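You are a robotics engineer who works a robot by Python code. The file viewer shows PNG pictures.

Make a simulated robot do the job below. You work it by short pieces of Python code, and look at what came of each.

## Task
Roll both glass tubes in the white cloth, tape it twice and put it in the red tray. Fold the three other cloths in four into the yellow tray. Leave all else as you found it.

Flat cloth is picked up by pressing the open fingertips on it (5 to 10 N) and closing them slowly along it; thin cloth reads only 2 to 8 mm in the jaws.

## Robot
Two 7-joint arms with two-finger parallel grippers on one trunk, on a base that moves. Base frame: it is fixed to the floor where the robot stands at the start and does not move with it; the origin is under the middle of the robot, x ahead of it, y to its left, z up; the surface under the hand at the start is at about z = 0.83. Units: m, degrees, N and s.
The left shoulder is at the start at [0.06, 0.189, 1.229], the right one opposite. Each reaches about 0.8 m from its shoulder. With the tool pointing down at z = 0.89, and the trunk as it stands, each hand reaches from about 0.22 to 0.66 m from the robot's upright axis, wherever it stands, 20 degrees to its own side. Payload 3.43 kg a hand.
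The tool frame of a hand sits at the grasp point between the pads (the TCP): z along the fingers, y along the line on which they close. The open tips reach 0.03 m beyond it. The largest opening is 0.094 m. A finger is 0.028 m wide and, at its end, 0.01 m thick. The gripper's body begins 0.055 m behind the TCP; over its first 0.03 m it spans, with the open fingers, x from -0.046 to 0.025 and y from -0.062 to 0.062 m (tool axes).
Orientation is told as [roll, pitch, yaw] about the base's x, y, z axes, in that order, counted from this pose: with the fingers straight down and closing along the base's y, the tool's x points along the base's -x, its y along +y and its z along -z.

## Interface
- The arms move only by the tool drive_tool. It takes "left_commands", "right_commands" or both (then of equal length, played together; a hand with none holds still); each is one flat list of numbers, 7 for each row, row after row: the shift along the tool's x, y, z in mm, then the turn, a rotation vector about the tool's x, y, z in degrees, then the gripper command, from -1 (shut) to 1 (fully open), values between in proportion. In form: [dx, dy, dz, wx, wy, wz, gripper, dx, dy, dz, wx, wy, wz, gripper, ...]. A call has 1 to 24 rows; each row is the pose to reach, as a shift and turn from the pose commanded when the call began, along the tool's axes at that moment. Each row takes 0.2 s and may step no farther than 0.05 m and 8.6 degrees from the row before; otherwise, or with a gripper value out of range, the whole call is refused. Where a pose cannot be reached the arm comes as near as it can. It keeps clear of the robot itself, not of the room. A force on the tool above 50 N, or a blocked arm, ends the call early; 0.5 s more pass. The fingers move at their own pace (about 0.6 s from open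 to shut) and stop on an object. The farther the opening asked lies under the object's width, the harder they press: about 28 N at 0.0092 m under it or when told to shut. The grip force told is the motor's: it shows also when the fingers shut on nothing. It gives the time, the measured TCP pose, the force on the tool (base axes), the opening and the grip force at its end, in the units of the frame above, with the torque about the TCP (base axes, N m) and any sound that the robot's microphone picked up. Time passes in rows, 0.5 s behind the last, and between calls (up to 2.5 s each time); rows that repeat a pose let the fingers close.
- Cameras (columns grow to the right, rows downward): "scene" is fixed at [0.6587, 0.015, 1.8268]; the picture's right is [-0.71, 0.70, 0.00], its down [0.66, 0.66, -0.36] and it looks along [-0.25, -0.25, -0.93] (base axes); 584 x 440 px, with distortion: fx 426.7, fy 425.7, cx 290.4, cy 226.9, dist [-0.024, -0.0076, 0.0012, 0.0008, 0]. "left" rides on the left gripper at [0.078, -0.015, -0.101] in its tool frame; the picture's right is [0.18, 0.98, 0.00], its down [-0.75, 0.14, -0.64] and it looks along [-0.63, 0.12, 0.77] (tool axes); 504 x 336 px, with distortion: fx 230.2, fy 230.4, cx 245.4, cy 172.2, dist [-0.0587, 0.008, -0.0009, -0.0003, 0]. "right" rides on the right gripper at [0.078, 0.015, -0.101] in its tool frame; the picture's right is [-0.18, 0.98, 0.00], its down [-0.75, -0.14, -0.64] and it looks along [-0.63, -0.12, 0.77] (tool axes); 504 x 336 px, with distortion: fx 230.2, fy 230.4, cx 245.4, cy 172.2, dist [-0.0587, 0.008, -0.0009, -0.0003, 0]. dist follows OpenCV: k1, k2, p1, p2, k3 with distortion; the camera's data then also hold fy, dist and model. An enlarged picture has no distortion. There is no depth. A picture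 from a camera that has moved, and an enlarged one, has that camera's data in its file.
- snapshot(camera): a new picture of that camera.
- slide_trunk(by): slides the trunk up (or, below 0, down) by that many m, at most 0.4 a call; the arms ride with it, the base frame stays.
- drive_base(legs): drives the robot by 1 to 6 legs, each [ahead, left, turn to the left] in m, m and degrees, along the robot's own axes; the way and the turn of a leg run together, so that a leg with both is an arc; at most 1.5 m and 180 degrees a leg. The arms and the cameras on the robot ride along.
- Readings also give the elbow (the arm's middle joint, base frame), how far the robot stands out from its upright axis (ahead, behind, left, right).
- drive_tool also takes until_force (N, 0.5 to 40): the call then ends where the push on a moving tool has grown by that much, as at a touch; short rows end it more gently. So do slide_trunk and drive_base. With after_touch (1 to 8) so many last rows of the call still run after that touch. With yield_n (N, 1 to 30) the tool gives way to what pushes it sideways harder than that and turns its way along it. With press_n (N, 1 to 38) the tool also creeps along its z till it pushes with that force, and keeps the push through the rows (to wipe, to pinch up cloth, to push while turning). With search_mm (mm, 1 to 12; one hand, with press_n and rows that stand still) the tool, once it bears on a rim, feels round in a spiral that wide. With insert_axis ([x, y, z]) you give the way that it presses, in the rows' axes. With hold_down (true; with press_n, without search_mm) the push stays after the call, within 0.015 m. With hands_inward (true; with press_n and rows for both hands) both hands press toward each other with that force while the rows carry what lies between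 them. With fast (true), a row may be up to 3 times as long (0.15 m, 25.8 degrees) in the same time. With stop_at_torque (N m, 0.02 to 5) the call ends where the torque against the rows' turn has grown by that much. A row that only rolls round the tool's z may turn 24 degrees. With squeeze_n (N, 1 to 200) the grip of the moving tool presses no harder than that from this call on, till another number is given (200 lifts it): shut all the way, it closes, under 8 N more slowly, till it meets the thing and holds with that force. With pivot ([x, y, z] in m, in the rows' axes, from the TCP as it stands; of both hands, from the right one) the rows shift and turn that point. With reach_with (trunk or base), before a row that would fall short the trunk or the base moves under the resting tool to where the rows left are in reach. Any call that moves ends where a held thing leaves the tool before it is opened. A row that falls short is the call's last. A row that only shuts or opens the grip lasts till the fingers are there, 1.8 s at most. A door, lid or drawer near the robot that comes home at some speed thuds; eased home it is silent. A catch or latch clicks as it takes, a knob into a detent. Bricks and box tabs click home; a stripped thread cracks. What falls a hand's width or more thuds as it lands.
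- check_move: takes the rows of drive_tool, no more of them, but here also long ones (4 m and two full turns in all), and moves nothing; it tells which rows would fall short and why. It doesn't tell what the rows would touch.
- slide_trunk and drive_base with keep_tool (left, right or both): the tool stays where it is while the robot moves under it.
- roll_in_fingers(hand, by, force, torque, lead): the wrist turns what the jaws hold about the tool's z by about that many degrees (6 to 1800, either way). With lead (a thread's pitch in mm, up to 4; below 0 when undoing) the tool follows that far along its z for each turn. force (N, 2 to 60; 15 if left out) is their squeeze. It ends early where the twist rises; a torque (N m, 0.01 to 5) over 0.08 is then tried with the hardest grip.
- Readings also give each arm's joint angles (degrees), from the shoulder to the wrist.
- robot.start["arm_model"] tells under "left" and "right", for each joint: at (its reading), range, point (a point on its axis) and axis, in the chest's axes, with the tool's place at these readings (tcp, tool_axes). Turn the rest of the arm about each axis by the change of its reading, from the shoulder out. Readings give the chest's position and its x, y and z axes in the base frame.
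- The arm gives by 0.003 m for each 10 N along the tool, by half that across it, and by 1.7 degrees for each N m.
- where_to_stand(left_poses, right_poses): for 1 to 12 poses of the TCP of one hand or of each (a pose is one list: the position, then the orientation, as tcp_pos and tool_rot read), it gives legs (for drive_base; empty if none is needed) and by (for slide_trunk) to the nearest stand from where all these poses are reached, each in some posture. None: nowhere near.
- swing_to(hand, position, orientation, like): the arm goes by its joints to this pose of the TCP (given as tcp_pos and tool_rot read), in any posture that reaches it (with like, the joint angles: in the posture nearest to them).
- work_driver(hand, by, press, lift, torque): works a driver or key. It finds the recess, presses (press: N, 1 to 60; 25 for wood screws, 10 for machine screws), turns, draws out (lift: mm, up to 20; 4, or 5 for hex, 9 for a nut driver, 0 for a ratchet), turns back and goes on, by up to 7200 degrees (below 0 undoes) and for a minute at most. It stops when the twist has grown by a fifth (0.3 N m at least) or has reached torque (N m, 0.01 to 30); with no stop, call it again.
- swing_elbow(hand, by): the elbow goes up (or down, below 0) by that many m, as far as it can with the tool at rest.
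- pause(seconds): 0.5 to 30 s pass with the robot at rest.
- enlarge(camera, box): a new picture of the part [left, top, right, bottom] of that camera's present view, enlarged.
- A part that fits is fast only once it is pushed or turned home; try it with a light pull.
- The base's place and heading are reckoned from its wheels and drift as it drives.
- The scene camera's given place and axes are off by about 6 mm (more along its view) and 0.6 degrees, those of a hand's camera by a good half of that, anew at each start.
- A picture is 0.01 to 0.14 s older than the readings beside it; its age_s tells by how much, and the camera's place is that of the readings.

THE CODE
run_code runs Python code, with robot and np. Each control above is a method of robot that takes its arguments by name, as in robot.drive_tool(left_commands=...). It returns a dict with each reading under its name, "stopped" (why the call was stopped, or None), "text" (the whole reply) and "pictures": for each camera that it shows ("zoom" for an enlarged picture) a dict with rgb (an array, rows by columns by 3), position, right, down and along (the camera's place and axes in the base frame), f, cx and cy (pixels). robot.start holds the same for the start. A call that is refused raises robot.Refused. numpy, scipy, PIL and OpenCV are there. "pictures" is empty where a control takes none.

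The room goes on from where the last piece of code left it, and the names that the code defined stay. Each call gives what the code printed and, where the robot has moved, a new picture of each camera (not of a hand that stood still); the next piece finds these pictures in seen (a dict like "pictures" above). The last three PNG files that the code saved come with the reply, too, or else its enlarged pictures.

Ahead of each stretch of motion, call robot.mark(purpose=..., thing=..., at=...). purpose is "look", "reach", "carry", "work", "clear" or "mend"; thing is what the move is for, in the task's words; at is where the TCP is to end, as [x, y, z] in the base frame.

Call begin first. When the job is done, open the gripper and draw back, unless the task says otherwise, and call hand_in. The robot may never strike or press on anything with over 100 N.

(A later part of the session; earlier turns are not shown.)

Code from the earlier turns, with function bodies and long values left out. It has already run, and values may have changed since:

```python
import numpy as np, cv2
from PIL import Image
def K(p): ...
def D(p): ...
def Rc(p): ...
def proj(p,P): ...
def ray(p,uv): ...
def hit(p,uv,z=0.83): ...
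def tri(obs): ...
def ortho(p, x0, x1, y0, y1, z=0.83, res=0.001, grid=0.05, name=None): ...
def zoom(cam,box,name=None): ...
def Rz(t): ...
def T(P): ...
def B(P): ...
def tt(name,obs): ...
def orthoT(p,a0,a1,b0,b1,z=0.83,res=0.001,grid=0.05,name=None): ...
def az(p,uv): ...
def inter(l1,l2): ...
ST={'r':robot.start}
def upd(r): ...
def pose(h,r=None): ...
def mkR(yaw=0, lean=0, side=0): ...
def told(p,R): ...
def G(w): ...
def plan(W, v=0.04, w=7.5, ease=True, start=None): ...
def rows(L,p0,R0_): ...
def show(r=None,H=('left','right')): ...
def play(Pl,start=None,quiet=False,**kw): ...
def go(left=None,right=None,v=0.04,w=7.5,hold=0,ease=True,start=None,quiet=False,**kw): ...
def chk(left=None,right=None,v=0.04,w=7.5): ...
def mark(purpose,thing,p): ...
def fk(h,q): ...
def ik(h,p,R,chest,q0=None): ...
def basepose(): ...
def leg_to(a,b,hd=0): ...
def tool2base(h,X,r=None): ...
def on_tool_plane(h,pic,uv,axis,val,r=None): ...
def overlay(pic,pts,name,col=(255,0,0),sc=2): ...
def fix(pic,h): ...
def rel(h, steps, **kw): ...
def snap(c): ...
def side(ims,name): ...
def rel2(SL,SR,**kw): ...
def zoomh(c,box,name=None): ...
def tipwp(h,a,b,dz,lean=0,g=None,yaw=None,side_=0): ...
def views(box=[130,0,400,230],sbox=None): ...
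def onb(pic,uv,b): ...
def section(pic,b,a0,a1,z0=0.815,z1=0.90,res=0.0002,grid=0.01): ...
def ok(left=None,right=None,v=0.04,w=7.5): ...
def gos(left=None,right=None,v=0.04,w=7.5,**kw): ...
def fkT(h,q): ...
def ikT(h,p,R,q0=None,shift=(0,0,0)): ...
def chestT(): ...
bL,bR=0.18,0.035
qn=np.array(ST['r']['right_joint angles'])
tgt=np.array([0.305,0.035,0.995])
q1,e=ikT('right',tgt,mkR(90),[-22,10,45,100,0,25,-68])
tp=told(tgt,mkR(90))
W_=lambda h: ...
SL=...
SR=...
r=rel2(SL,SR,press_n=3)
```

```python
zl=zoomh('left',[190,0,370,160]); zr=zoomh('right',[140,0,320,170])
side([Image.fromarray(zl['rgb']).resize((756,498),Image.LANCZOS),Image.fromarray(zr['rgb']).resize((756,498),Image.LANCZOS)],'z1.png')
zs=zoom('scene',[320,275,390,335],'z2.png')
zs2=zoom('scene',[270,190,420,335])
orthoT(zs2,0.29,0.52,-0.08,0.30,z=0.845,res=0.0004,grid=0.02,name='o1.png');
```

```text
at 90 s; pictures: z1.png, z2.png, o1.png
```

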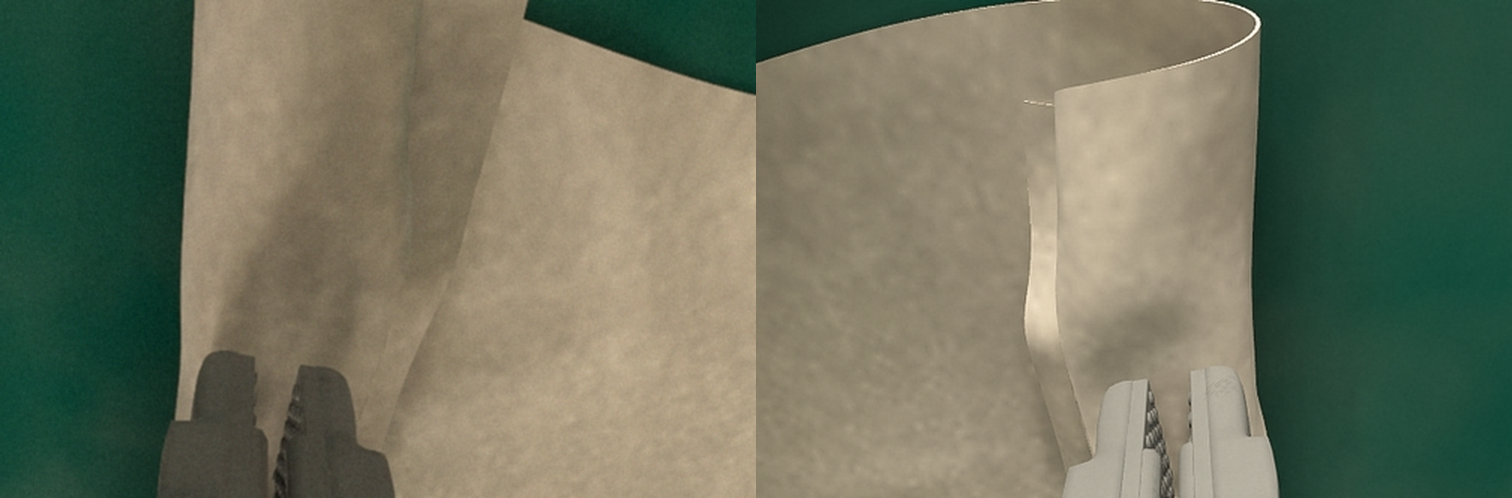

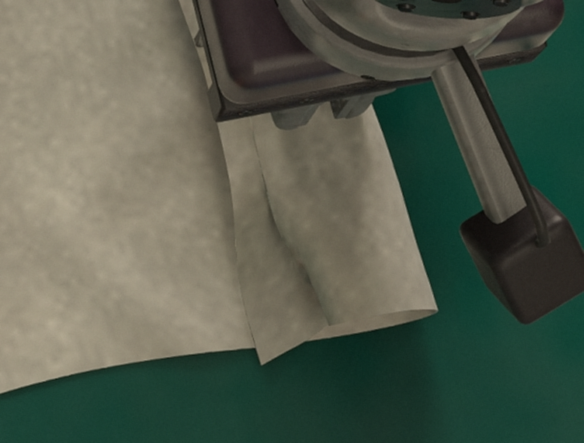

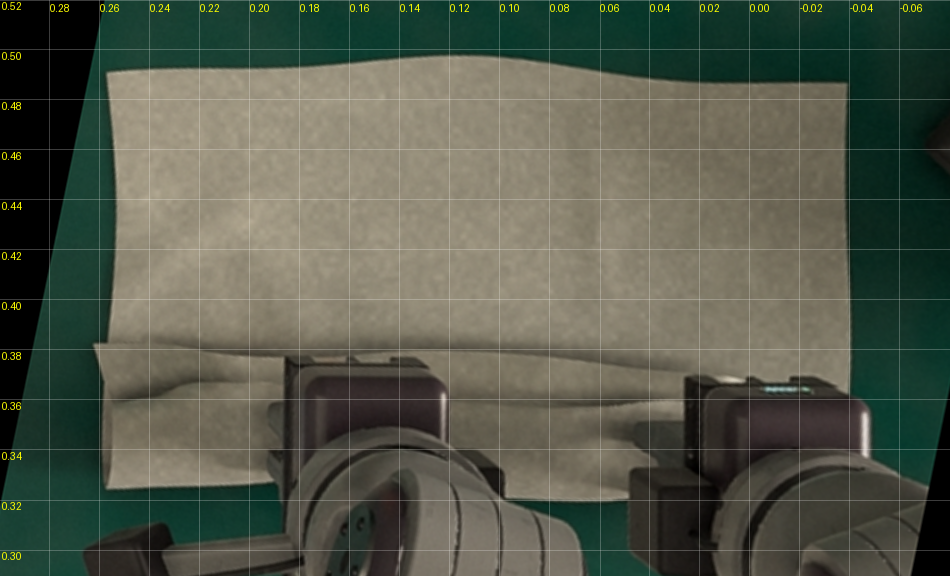

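```python
bL,bR=0.188,0.028
pl,pr=pose('left')[0],pose('right')[0]
Wl=[(pl+[0.002,0,0.018],None,None),tipwp('left',0.43,bL,0.045,0,0.034),tipwp('left',0.464,bL,0.016,0,0.034)]
Wr=[(pr+[0.002,0,0.018],None,None),tipwp('right',0.425,bR,0.045,0,0.034),tipwp('right',0.458,bR,0.016,0,0.034)]
mark('reach','white cloth',Wr[-1][0])
r=gos(Wl,Wr,v=[0.012,0.03,0.02])
LC6,RC6=snap('left'),snap('right')
side([orthoT(LC6,0.30,0.52,0.04,0.30,z=0.8325,res=0.0004,grid=0.02),orthoT(RC6,0.30,0.52,-0.08,0.18,z=0.828,res=0.0004,grid=0.02)],'o1.png')
zs=zoom('scene',[290,200,420,330],'z2.png')
```

```text
8 rows: every row is in reach
left p [0.464  0.1882 0.8779] z [ 0.  0. -1.] y [1. 0. 0.] F [-0.3 -0.2  0.1] open 0.033 grip 0.1 q [-12.9, 30.8, 45.3, 57.4, -0.2, 46.3, -76.7]
right p [0.4576 0.0276 0.8735] z [ 0. -0. -1.] y [-1. -0. -0.] F [-0.2 -0.   0.4] open 0.033 grip 0.2 q [-14.4, 63.9, -24.8, 103.9, -0.4, 36.7, -75.3]
at 92 s; pictures: scene, right, left, o1.png, z2.png
```

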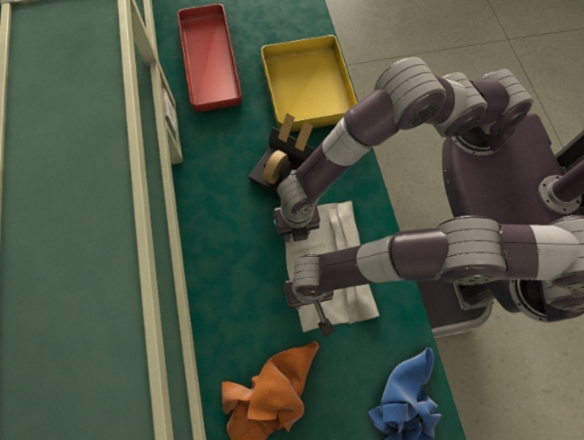

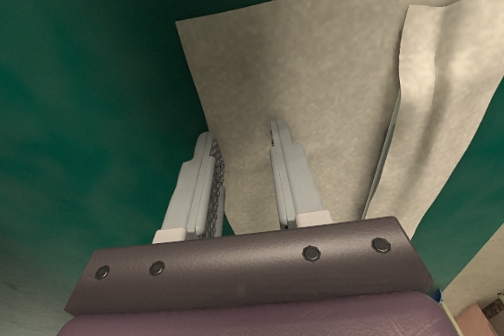

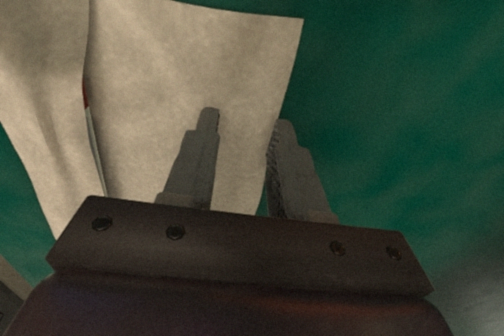

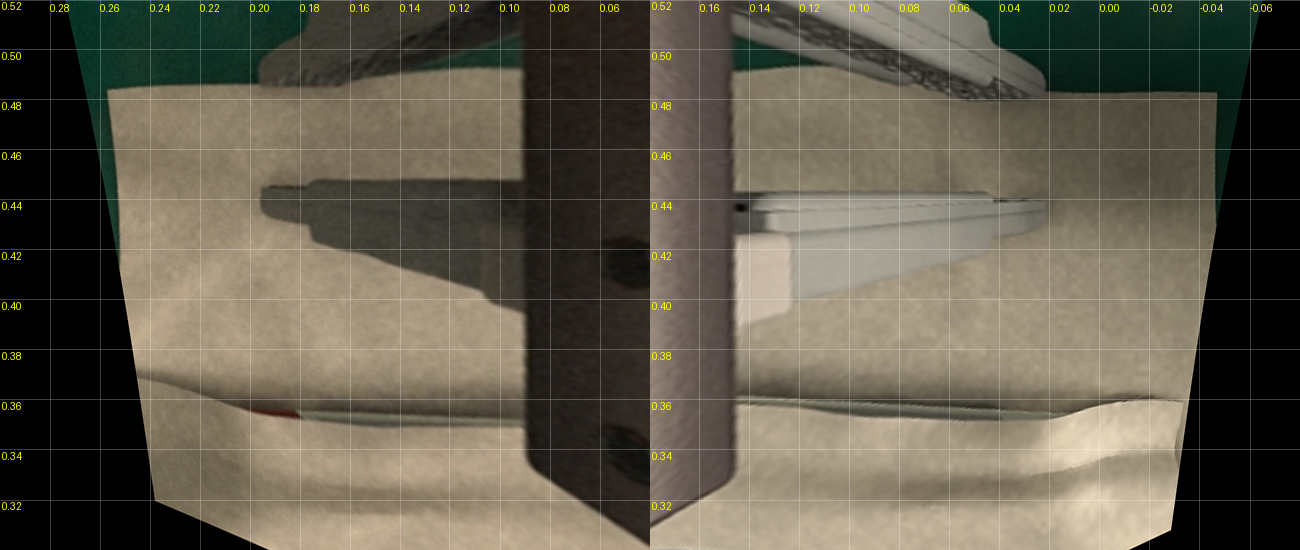

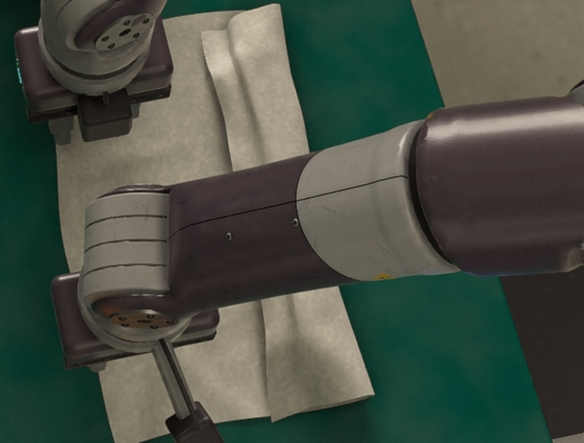

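```python
orthoT(zs,0.28,0.52,-0.08,0.30,z=0.845,res=0.0005,grid=0.02,name='o1.png')
def pinch(H,w0=0.034,n=7):
    st=[([0,0,0],w0)]*4
    rel2(st if 'left' in H else None,st if 'right' in H else None,press_n=n,squeeze_n=200)
    ws=list(np.arange(w0-0.005,0.0125,-0.005))+[0.007,0,0]
    st=[([0,0,0],w) for w in ws]
    return rel2(st if 'left' in H else None,st if 'right' in H else None,press_n=n)
go([tipwp('left',0.4635,bL,0.003,0,0.034)],[tipwp('right',0.460,bR,0.003,0,0.034)],v=0.012,quiet=True)
r=pinch(['left','right'])
views();
```

```text
left p [0.4637 0.1876 0.8656] z [ 0. -0. -1.] y [ 1. -0.  0.] F [0.4 0.  5.3] open 0.033 grip 0.1 q [-12.9, 32.7, 45.4, 56.5, -0.1, 45.3, -77.3]
right p [0.4601 0.0284 0.8564] z [ 0.    0.01 -1.  ] y [-1. -0. -0.] F [-1.8 -0.6  9.8] open 0.0332 grip 0.0 q [-14.2, 66.3, -23.9, 102.1, 0.3, 35.3, -76.1]
left p [0.4638 0.1875 0.8655] z [ 0. -0. -1.] y [ 1.   -0.01  0.  ] F [-1.4 -0.3  8.9] open 0.0086 grip 3.2 q [-12.9, 32.8, 45.0, 56.8, 0.0, 45.2, -77.6]
right p [0.46   0.0284 0.8564] z [ 0.01  0.   -1.  ] y [-1.    0.   -0.01] F [0.7 1.  5.7] open 0.0075 grip 17.2 q [-14.2, 66.0, -23.6, 102.1, 0.2, 35.1, -75.7]
at 110 s; pictures: scene, right, left, o1.png, z1.png
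```

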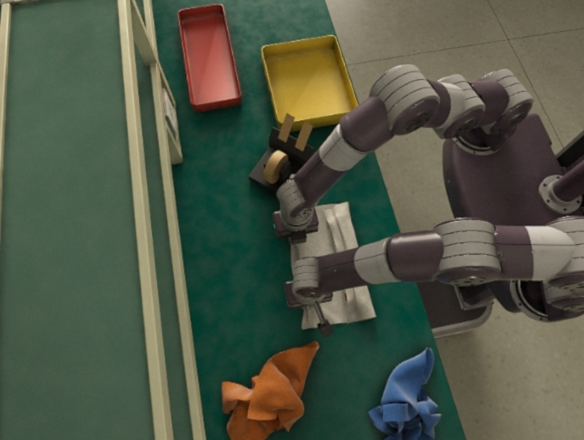

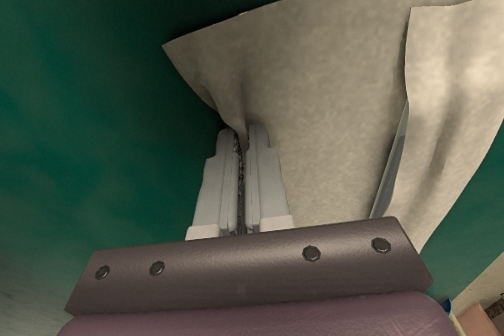

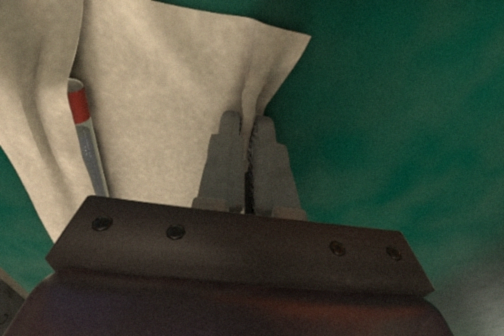

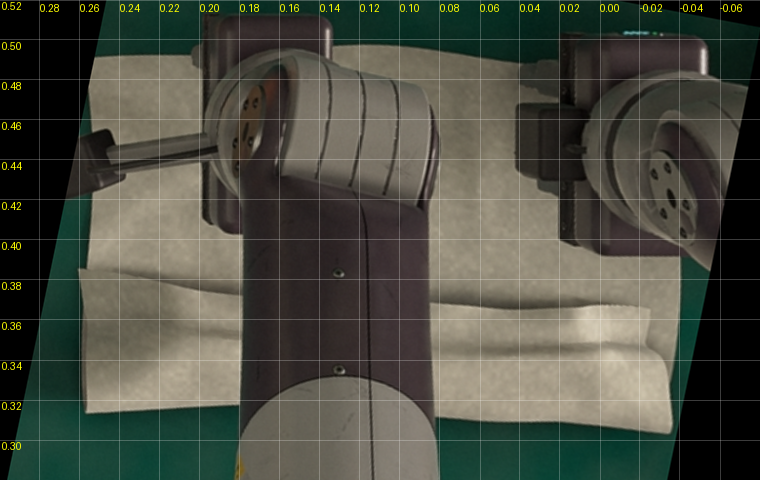

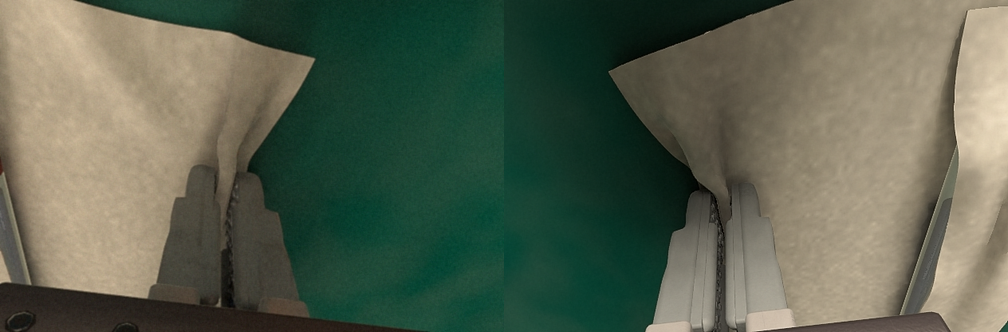

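```python
print(r['text'])
LC7,RC7=snap('left'),snap('right')
side([orthoT(LC7,0.28,0.50,0.04,0.30,z=0.843,res=0.0004,grid=0.02),orthoT(RC7,0.28,0.50,-0.08,0.18,z=0.838,res=0.0004,grid=0.02)],'o1.png')
zs=zoom('scene',[290,200,420,330],'z2.png')
orthoT(zs,0.28,0.52,-0.08,0.30,z=0.845,res=0.0005,grid=0.02,name='o2.png');
```

```text
time: 110.1
left_tcp_pos: [0.4912, -0.095, 0.8655]
left_tool_rot: [0.1, -0.1, -123.3]
left_wrist_force: [-1.4, 0.5, 8.9]
left_mean force: [-1.14, 0.26, 6.99]
left_ft_torque: [0.0, 0.07, -0.02]
left_opening: 0.0086
left_grasp_force: 3.2
left_joint angles: [-12.9, 32.8, 45.0, 56.8, 0.0, 45.2, -77.6]
left_elbow: [0.3389, 0.0609, 1.2369]
right_tcp_pos: [0.4014, -0.2264, 0.8564]
right_tool_rot: [-0.3, -0.2, 56.9]
right_wrist_force: [1.1, 0.5, 5.7]
right_mean force: [-0.18, 0.31, 6.83]
right_ft_torque: [0.0, 0.02, -0.01]
right_opening: 0.0075
right_grasp_force: 17.2
right_joint angles: [-14.2, 66.0, -23.6, 102.1, 0.2, 35.1, -75.7]
right_elbow: [0.224, -0.1669, 1.2632]
left joints allow a turn about the tool's z of: [90.0, -250.0]
right joints allow a turn about the tool's z of: [240.0, -90.0]
trunk travel left (down, up): [-0.676, 0.314]
robot x, y, heading: [0.0094, 0.1106, -33.0]
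stands out: [0.56, 0.26, 0.27, 0.27]
chest position: [0.0137, 0.1127, 1.104]
chest axes: [[0.8395, -0.5433, -0.001], [0.5433, 0.8395, -0.0002], [0.0009, -0.0004, 1.0]]
at 110 s; pictures: o1.png, z2.png, o2.png
```

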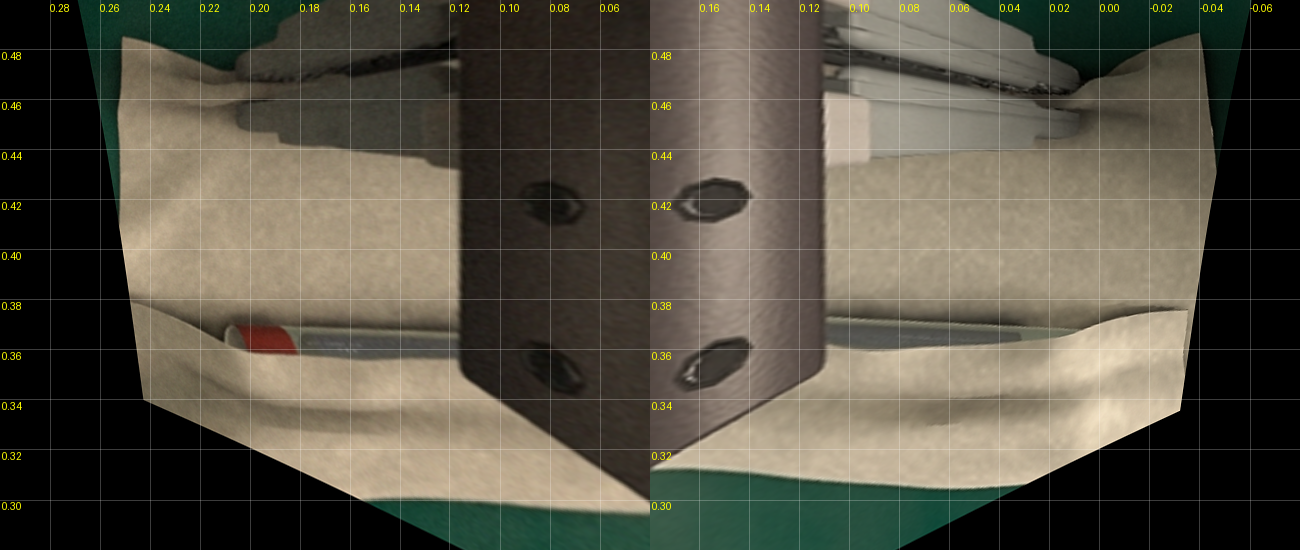

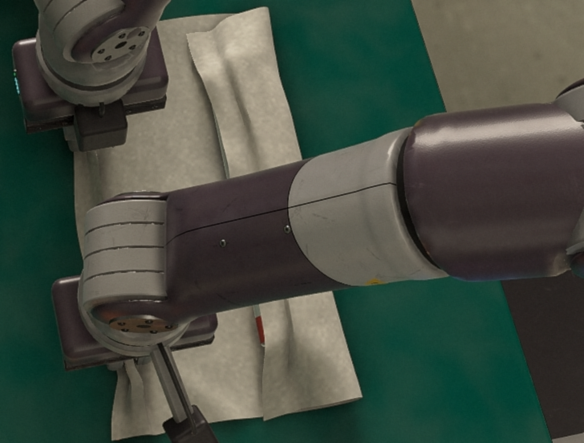

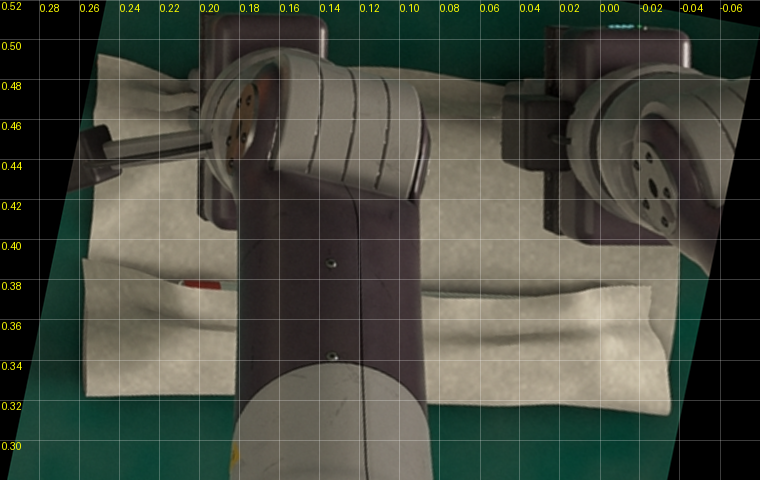

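```python
st=[([0,0,0.0015],0),([0,0,0.002],0),([0,0,0.002],0)]
r=rel2(st,st)
good=all(0.001<r[h+'_opening']<0.007 and r[h+'_grasp_force']>15 for h in ('left','right')); print(good)
if good:
    path=[(0.450,0.022),(0.425,0.052),(0.385,0.070),(0.342,0.062),(0.308,0.038)]
    Wl=[tipwp('left',a+0.003,bL,dz) for a,dz in path]; Wr=[tipwp('right',a-0.002,bR,dz) for a,dz in path]
    mark('work','white cloth',Wr[-1][0])
    r=gos(Wl,Wr,v=0.012)
    views(sbox=[290,200,420,330]);
```

```text
left p [0.4638 0.1875 0.8656] z [ 0.  0. -1.] y [ 1.   -0.01  0.  ] F [-0.8 -0.4  4.3] open 0.0086 grip 3.1 q [-12.9, 32.7, 45.1, 56.9, 0.0, 45.2, -77.5]
right p [0.4601 0.0286 0.8564] z [ 0.01  0.   -1.  ] y [-1.    0.   -0.01] F [ 0.1 -0.5  4.6] open 0.0075 grip 16.9 q [-14.3, 66.0, -23.6, 102.1, 0.1, 35.1, -75.5]
False
at 111 s; pictures: scene
```

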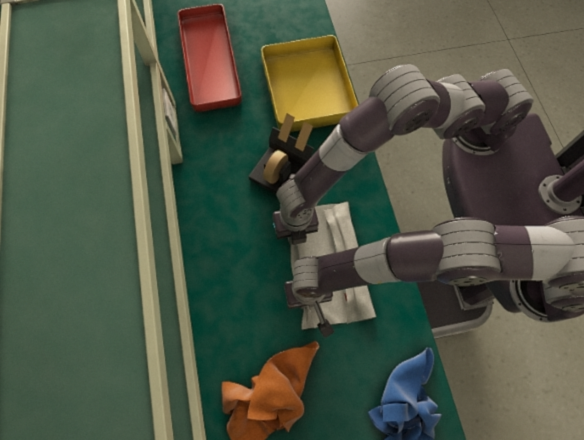

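```python
st=[([0,0,0.002],0),([0,0,0.003],0),([0,0,0.003],0),([0,0,0.003],0)]
r=rel2(st,st,squeeze_n=200)
print(r['text'][:900])
views([170,60,330,200]);
```

```text
left p [0.4638 0.1878 0.8669] z [ 0.  0. -1.] y [ 1.   -0.01  0.  ] F [-0.3 -0.2  0. ] open 0.0086 grip 2.8 q [-12.9, 32.3, 45.1, 57.2, -0.1, 45.3, -77.4]
right p [0.4604 0.0283 0.8583] z [ 0.  0. -1.] y [-1.  0. -0.] F [-0.2  0.3  0.2] open 0.0075 grip 15.9 q [-14.3, 65.6, -23.6, 102.4, 0.2, 35.3, -75.7]
time: 111.7
left_tcp_pos: [0.4913, -0.0948, 0.8669]
left_tool_rot: [0.0, 0.1, -123.3]
left_wrist_force: [-0.4, 0.0, 0.0]
left_mean force: [-0.53, -0.05, 0.04]
left_ft_torque: [-0.01, -0.04, -0.01]
left_opening: 0.0086
left_grasp_force: 2.8
left_joint angles: [-12.9, 32.3, 45.1, 57.2, -0.1, 45.3, -77.4]
left_elbow: [0.3383, 0.0621, 1.2389]
right_tcp_pos: [0.4017, -0.2268, 0.8583]
right_tool_rot: [-0.2, -0.2, 56.9]
right_wrist_force: [0.0, 0.4, 0.2]
right_mean force: [-0.08, 0.2, 0.26]
right_ft_torque: [-0.04, -0.01, 0.0]
right_opening: 0.0075
right_grasp_force: 15.9
right_joint angles: [-14.3, 65.6, -23.6, 102.4, 0.2, 35.3, -75.7]
right_elbow: [0.2219, -0.1659, 1.2651]
left joints allow a turn about the tool's z of: [90.0, -250.0]
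right joints allow a turn about the tool's z of: [240.0, -90.0]
trunk travel left (down, up): [-0.676, 0.314]
robot x, y, heading: [0.0094, 0.1106, -33.0]
stand
at 112 s; pictures: scene, z1.png
```

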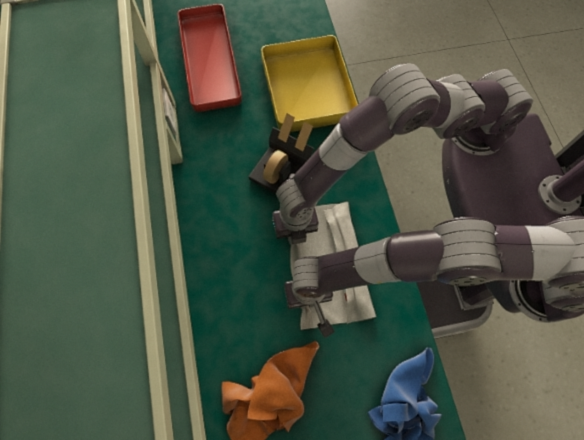

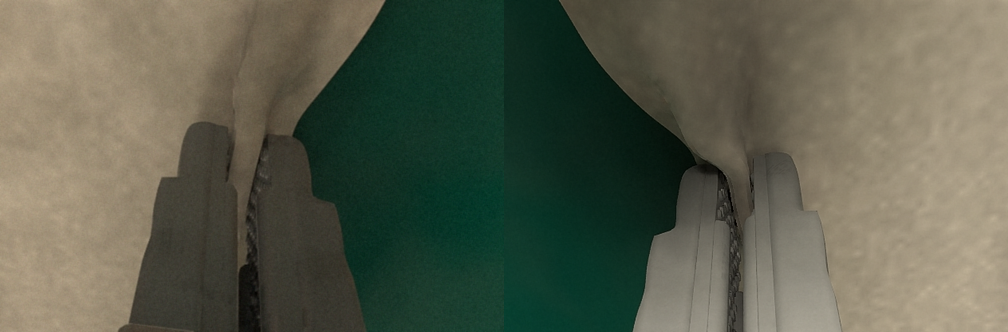

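```python
path=[(0.450,0.022),(0.425,0.052),(0.390,0.068)]
Wl=[tipwp('left',a+0.003,bL,dz) for a,dz in path]; Wr=[tipwp('right',a-0.002,bR,dz) for a,dz in path]
mark('work','white cloth',Wr[-1][0])
r=gos(Wl,Wr,v=0.012)
views(sbox=[290,200,420,330]);
```

```text
10 rows: every row is in reach
left p [0.3925 0.1878 0.9308] z [ 0.  0. -1.] y [1. 0. 0.] F [-0.4 -0.5  0.1] open 0.0086 grip 2.5 q [-15.2, 10.0, 50.8, 75.4, -0.2, 43.7, -74.6]
right p [0.3877 0.0279 0.9267] z [ 0.01  0.   -1.  ] y [-1.    0.   -0.01] F [0.3 0.4 0.4] open 0.0075 grip 16.8 q [-16.8, 47.6, -22.4, 121.8, 0.2, 32.7, -73.1]
at 114 s; pictures: scene, right, left, z1.png, z2.png
```

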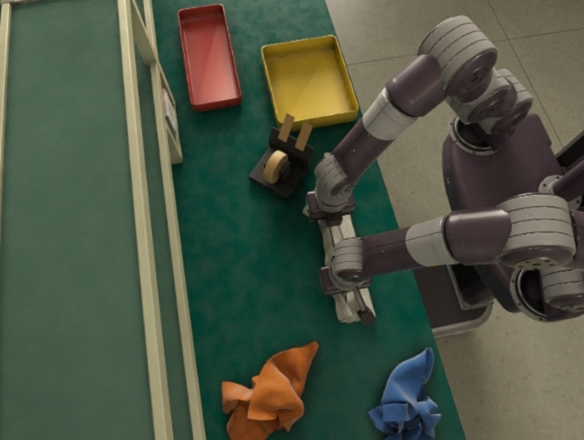

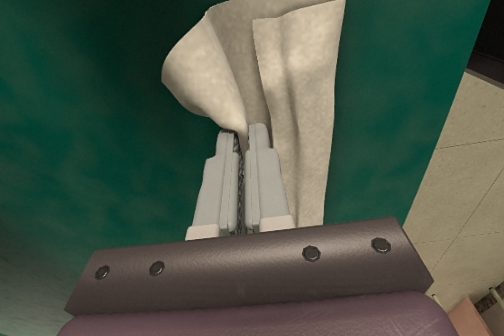

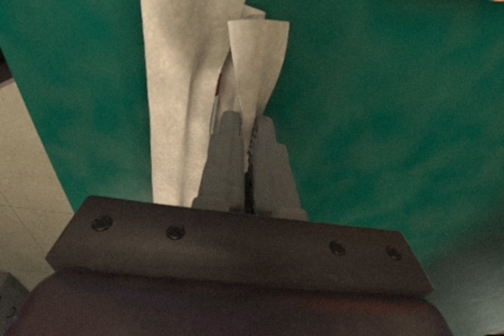

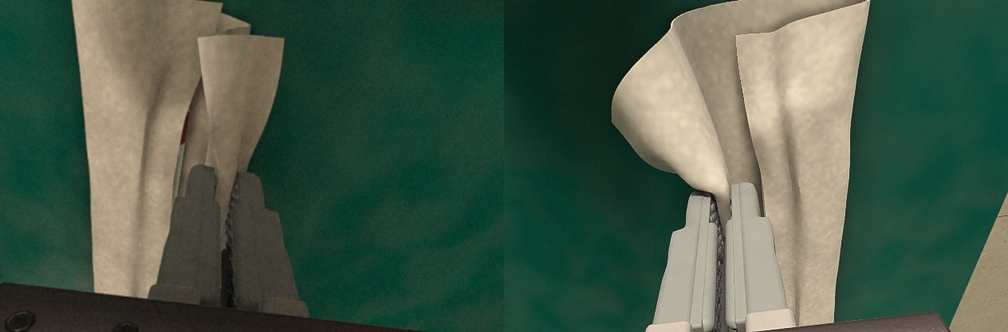

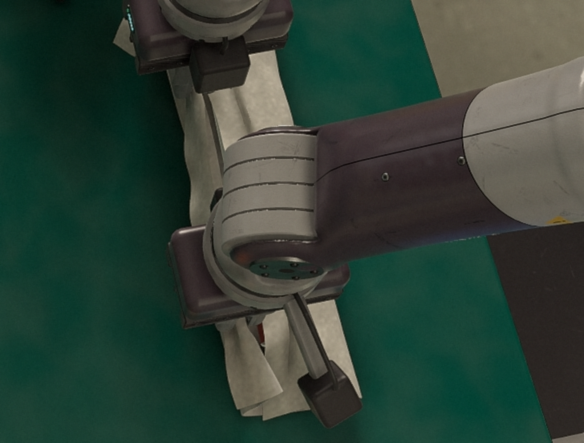

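```python
path=[(0.345,0.062),(0.308,0.039)]
Wl=[tipwp('left',a+0.003,bL,dz,ln) for (a,dz),ln in zip(path,(3,8))]; Wr=[tipwp('right',a-0.002,bR,dz,ln) for (a,dz),ln in zip(path,(2,4))]
mark('work','white cloth',Wr[-1][0])
r=gos(Wl,Wr,v=0.012)
views(sbox=[290,200,420,330]);
```

```text
9 rows: every row is in reach
left p [0.3066 0.1882 0.9006] z [ 0.14 -0.01 -0.99] y [0.99 0.   0.14] F [-0.4 -0.4 -0.1] open 0.0086 grip 3.2 q [-20.7, -5.0, 58.1, 100.1, -7.0, 19.5, -62.8]
right p [0.3044 0.0281 0.8968] z [ 0.06 -0.   -1.  ] y [-1.   -0.   -0.06] F [0.2 0.1 0.1] open 0.0075 grip 16.7 q [-22.2, 40.9, -16.6, 140.6, -7.1, 12.1, -61.0]
at 117 s; pictures: scene, right, left, z1.png, z2.png
```

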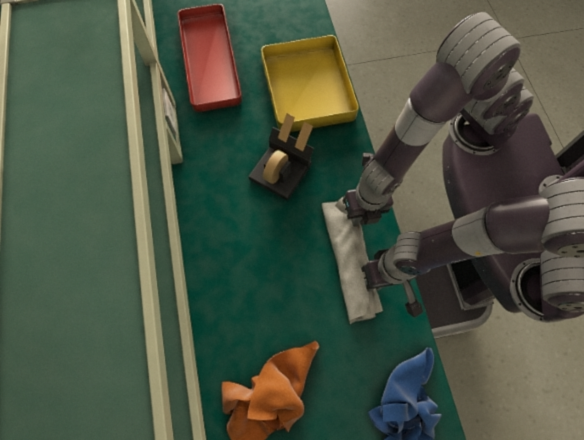

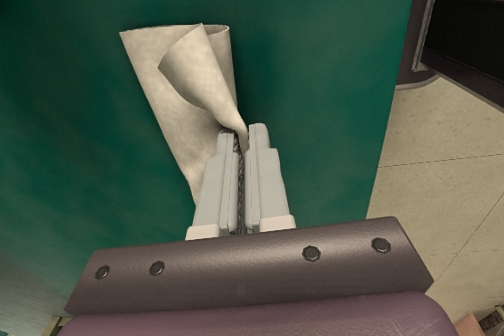

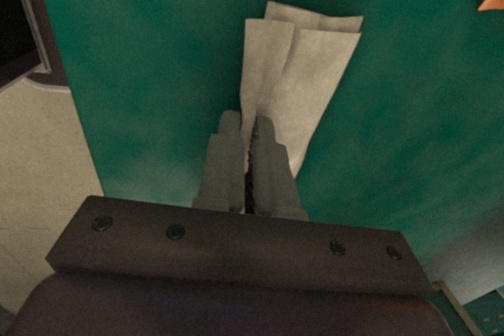

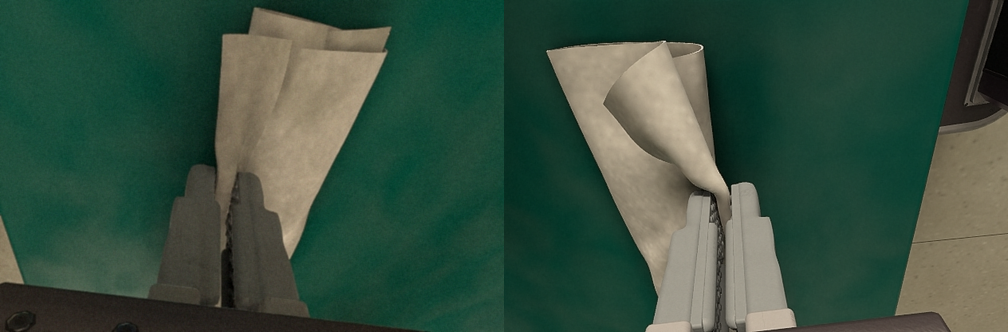

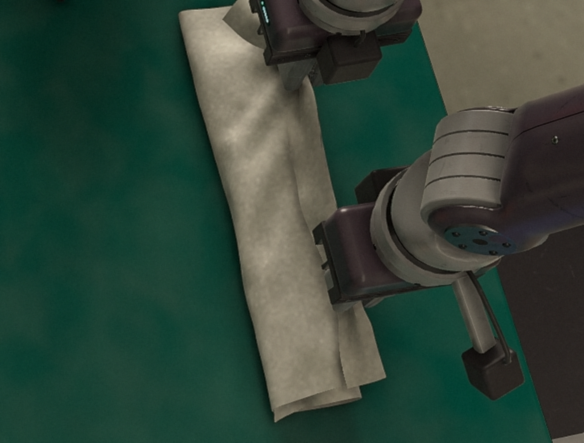

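```python
zs=zoom('scene',[290,195,420,330])
orthoT(zs,0.27,0.42,-0.08,0.30,z=0.845,res=0.0004,grid=0.02,name='o1.png');
side([orthoT(snap('left'),0.27,0.42,0.04,0.30,z=0.848,res=0.0004,grid=0.02),orthoT(snap('right'),0.27,0.42,-0.08,0.18,z=0.843,res=0.0004,grid=0.02)],'o2.png')
zs=zoom('scene',[335,285,395,335],'z2.png')
```

```text
at 117 s; pictures: o1.png, o2.png, z2.png
```

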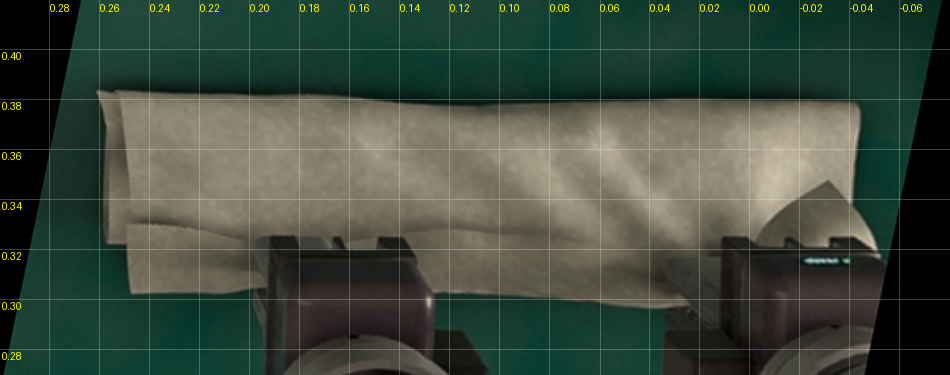

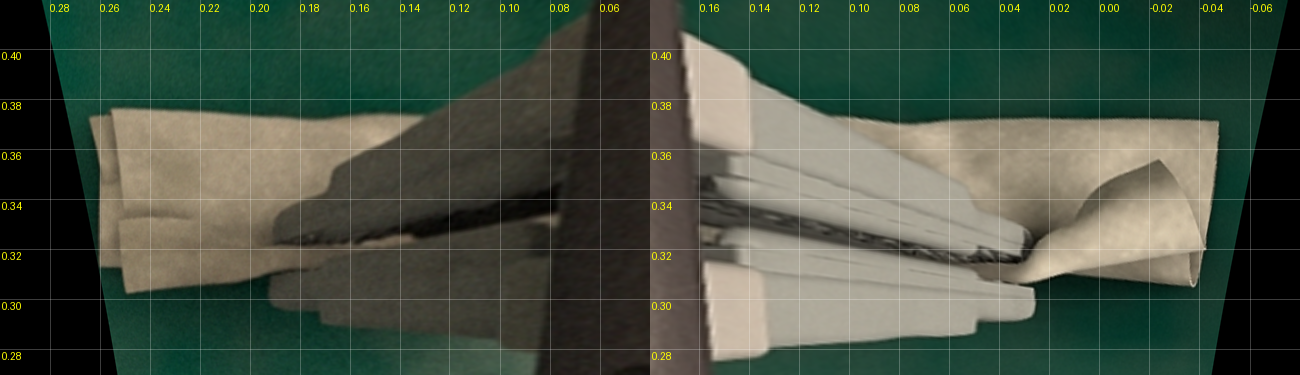

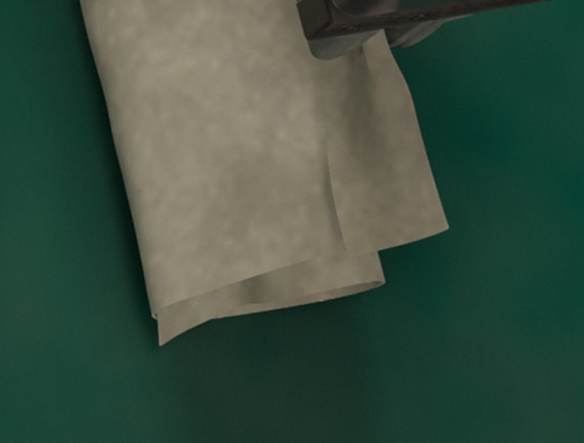

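```python
Wl=[tipwp('left',0.309,bL,0.038,6,0.02),tipwp('left',0.292,bL,0.036,3,0.024),tipwp('left',0.272,bL,0.033,0,0.024)]
Wr=[tipwp('right',0.304,bR,0.038,3,0.02),tipwp('right',0.287,bR,0.036,1,0.024),tipwp('right',0.267,bR,0.033,0,0.024)]
mark('clear','white cloth',Wr[-1][0])
r=rel2([([0,0,0],0.02)],[([0,0,0],0.02)])
r=gos(Wl[1:],Wr[1:],v=0.01)
zs=zoom('scene',[290,195,420,330])
orthoT(zs,0.25,0.42,-0.08,0.30,z=0.845,res=0.0004,grid=0.02,name='o1.png');
views([130,0,400,200]);
```

```text
left p [0.3074 0.1882 0.9011] z [ 0.13 -0.01 -0.99] y [0.99 0.   0.13] F [-0.3 -0.2  0. ] open 0.0196 grip 0.1 q [-20.6, -4.9, 58.0, 99.9, -6.8, 19.7, -63.1]
right p [0.3032 0.0275 0.8969] z [ 0.06 -0.01 -1.  ] y [-1.   -0.01 -0.06] F [-0.1 -0.2  0.3] open 0.0205 grip 0.0 q [-22.4, 40.7, -16.5, 141.1, -8.8, 11.5, -59.2]
5 rows: every row is in reach
left p [0.2715 0.1884 0.8948] z [ 0.    0.01 -1.  ] y [1. 0. 0.] F [-0.4 -0.4  0. ] open 0.0235 grip 0.1 q [-21.7, -4.2, 56.9, 102.4, -0.9, 24.8, -67.4]
right p [0.2676 0.0281 0.891 ] z [ 0.    0.01 -1.  ] y [-1.  0. -0.] F [ 0.1 -0.1  0.2] open 0.0235 grip 0.0 q [-23.9, 39.2, -14.3, 144.9, 1.1, 9.9, -67.0]
at 119 s; pictures: scene, right, left, o1.png, z1.png
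```

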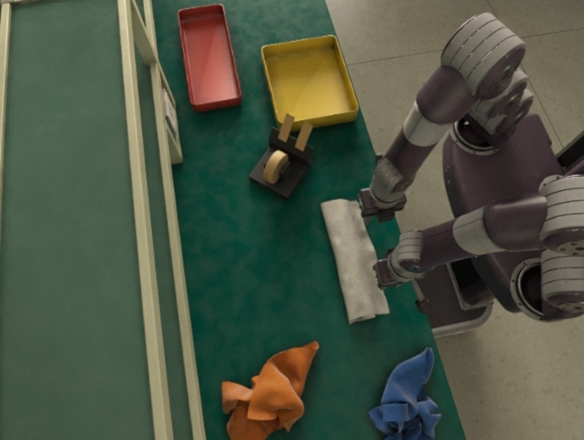

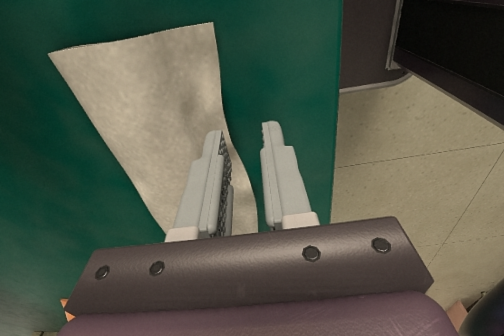

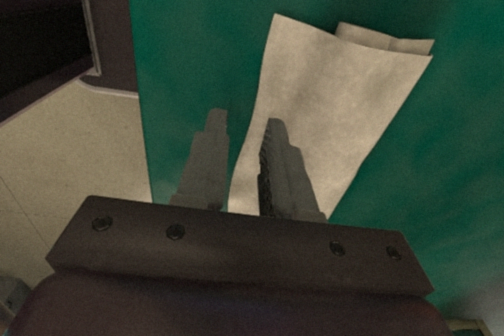

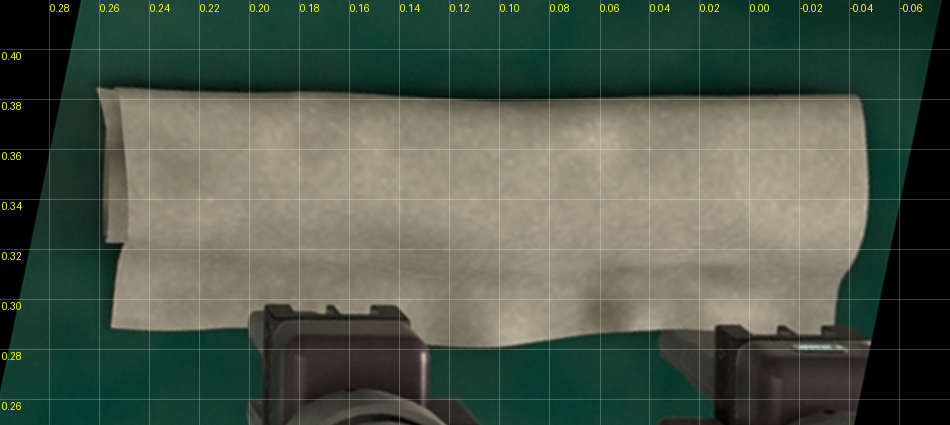

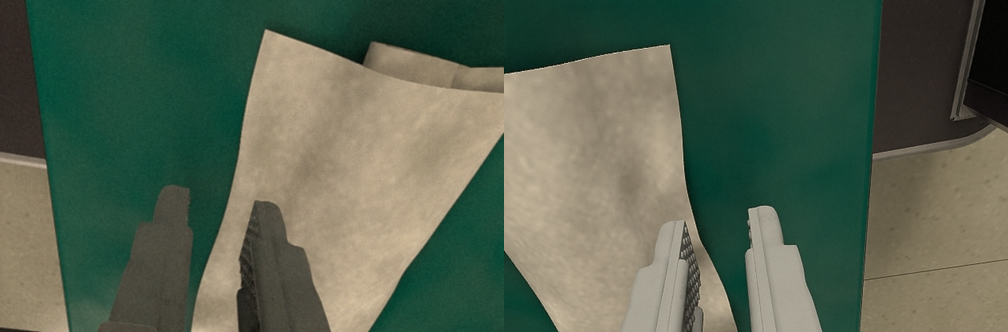

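```python
bL,bR=0.180,0.036
Wl=[tipwp('left',0.29,bL+0.004,0.046,-2,0.03,yaw=-78),tipwp('left',0.33,bL,0.044,-8,0.044,yaw=-50),tipwp('left',0.3395,bL,0.032,-9,0.044,yaw=-45)]
Wr=[tipwp('right',0.287,bR-0.004,0.046,-2,0.03,yaw=78),tipwp('right',0.327,bR,0.044,-8,0.044,yaw=50),tipwp('right',0.337,bR,0.031,-9,0.044,yaw=45)]
mark('reach','white cloth',Wr[-1][0])
r=gos(Wl,Wr,v=0.018)
mark('work','white cloth',Wr[-1][0]+[0.056,0,-0.01])
def stroke(L,step=0.005,n=4,g=0.044,still=4,slope=-0.08):
    k=int(round(L/step)); st=[([0,0,0],g)]*still+[([L*i/k,0,slope*L*i/k],g) for i in range(1,k+1)]
    r=rel2(st,st,press_n=n); print([l for l in r['text'].split('\n') if 'reach' in l]); return r
r=stroke(0.055)
zs=zoom('scene',[280,195,420,330])
orthoT(zs,0.27,0.45,-0.08,0.30,z=0.845,res=0.0004,grid=0.02,name='o1.png');
zs=zoom('scene',[320,285,390,340],'z2.png')
```

```text
8 rows: every row is in reach
left p [0.3443 0.1796 0.8944] z [-0.16 -0.   -0.99] y [ 0.7   0.71 -0.11] F [-0.6  0.1  0. ] open 0.0427 grip 0.0 q [-16.9, 15.6, 46.7, 82.9, 4.0, 43.3, -31.3]
right p [0.3409 0.0367 0.8887] z [-0.16 -0.   -0.99] y [-0.7   0.71  0.11] F [-0.  -0.1  0.4] open 0.0425 grip 0.0 q [-18.8, 49.5, -16.8, 121.9, 4.8, 34.0, -30.2]
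left p [0.3978 0.1791 0.8837] z [-0.15 -0.   -0.99] y [ 0.7   0.71 -0.11] F [ 0.4 -0.6  2.5] open 0.0427 grip 0.1 q [-15.0, 26.9, 41.4, 71.7, 3.1, 48.5, -32.4]
right p [0.396  0.0362 0.8755] z [-0.16 -0.   -0.99] y [-0.7   0.71  0.11] F [0.8 0.3 2.5] open 0.0425 grip 0.1 q [-16.4, 57.4, -17.8, 108.2, 3.9, 41.0, -31.6]
[]
at 125 s; pictures: scene, right, left, o1.png, z2.png
```

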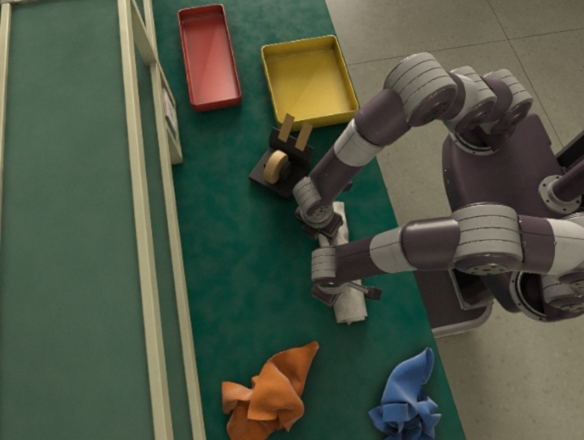

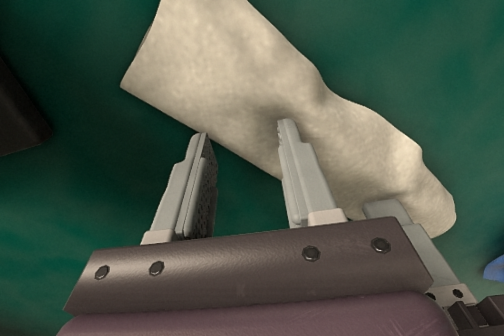

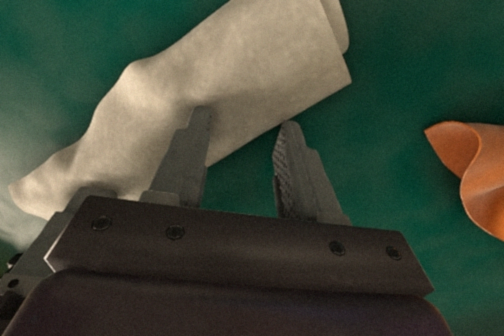

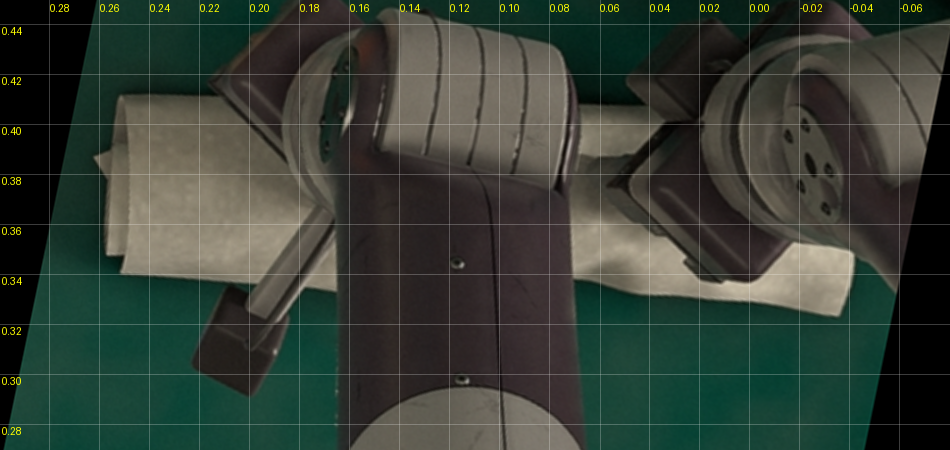

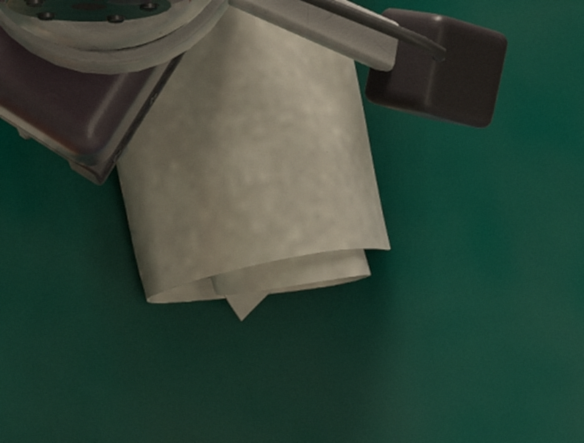

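```python
zs=zoom('scene',[330,303,372,333],'z2.png')
zl=zoomh('left',[290,0,400,100],'z1.png')
zr=zoomh('right',[90,0,330,160],'z3.png')
```

```text
at 125 s; pictures: z2.png, z1.png, z3.png
```

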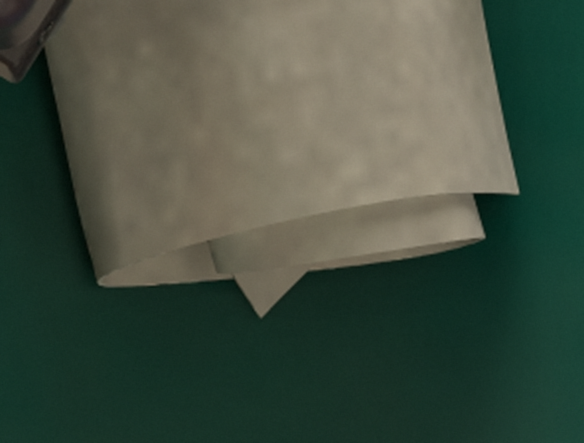

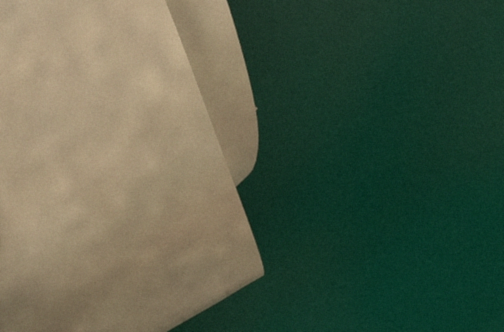

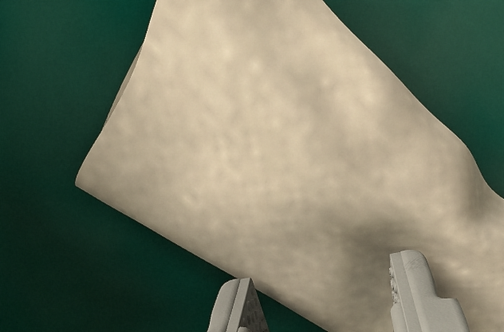

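```python
pl,pr=pose('left')[0],pose('right')[0]
Wl=[(pl+[-0.002,0,0.014],None,None),tipwp('left',0.372,bL,0.040,-9,0.044,yaw=-45)]
Wr=[(pr+[-0.002,0,0.018],None,None),tipwp('right',0.369,bR,0.039,-9,0.044,yaw=45)]
mark('reach','white cloth',Wr[-1][0])
r=gos(Wl,Wr,v=0.012)
zs=zoom('scene',[280,195,420,330])
orthoT(zs,0.29,0.47,-0.08,0.30,z=0.845,res=0.0004,grid=0.02,name='o1.png');
side([orthoT(snap('left'),0.30,0.45,0.04,0.30,z=0.848,res=0.0004,grid=0.02),orthoT(snap('right'),0.30,0.45,-0.08,0.18,z=0.843,res=0.0004,grid=0.02)],'o2.png')
```

```text
5 rows: every row is in reach
left p [0.3766 0.1801 0.9014] z [-0.15 -0.   -0.99] y [ 0.7   0.71 -0.11] F [-0.3 -0.3 -0.2] open 0.0427 grip 0.1 q [-15.7, 20.6, 43.0, 77.2, 3.1, 47.5, -31.8]
right p [0.3731 0.0363 0.8959] z [-0.16 -0.   -0.99] y [-0.7   0.71  0.11] F [-0.1  0.1  0.2] open 0.0425 grip 0.0 q [-17.3, 51.8, -17.1, 114.2, 4.0, 39.8, -30.8]
at 126 s; pictures: scene, right, left, o1.png, o2.png
```

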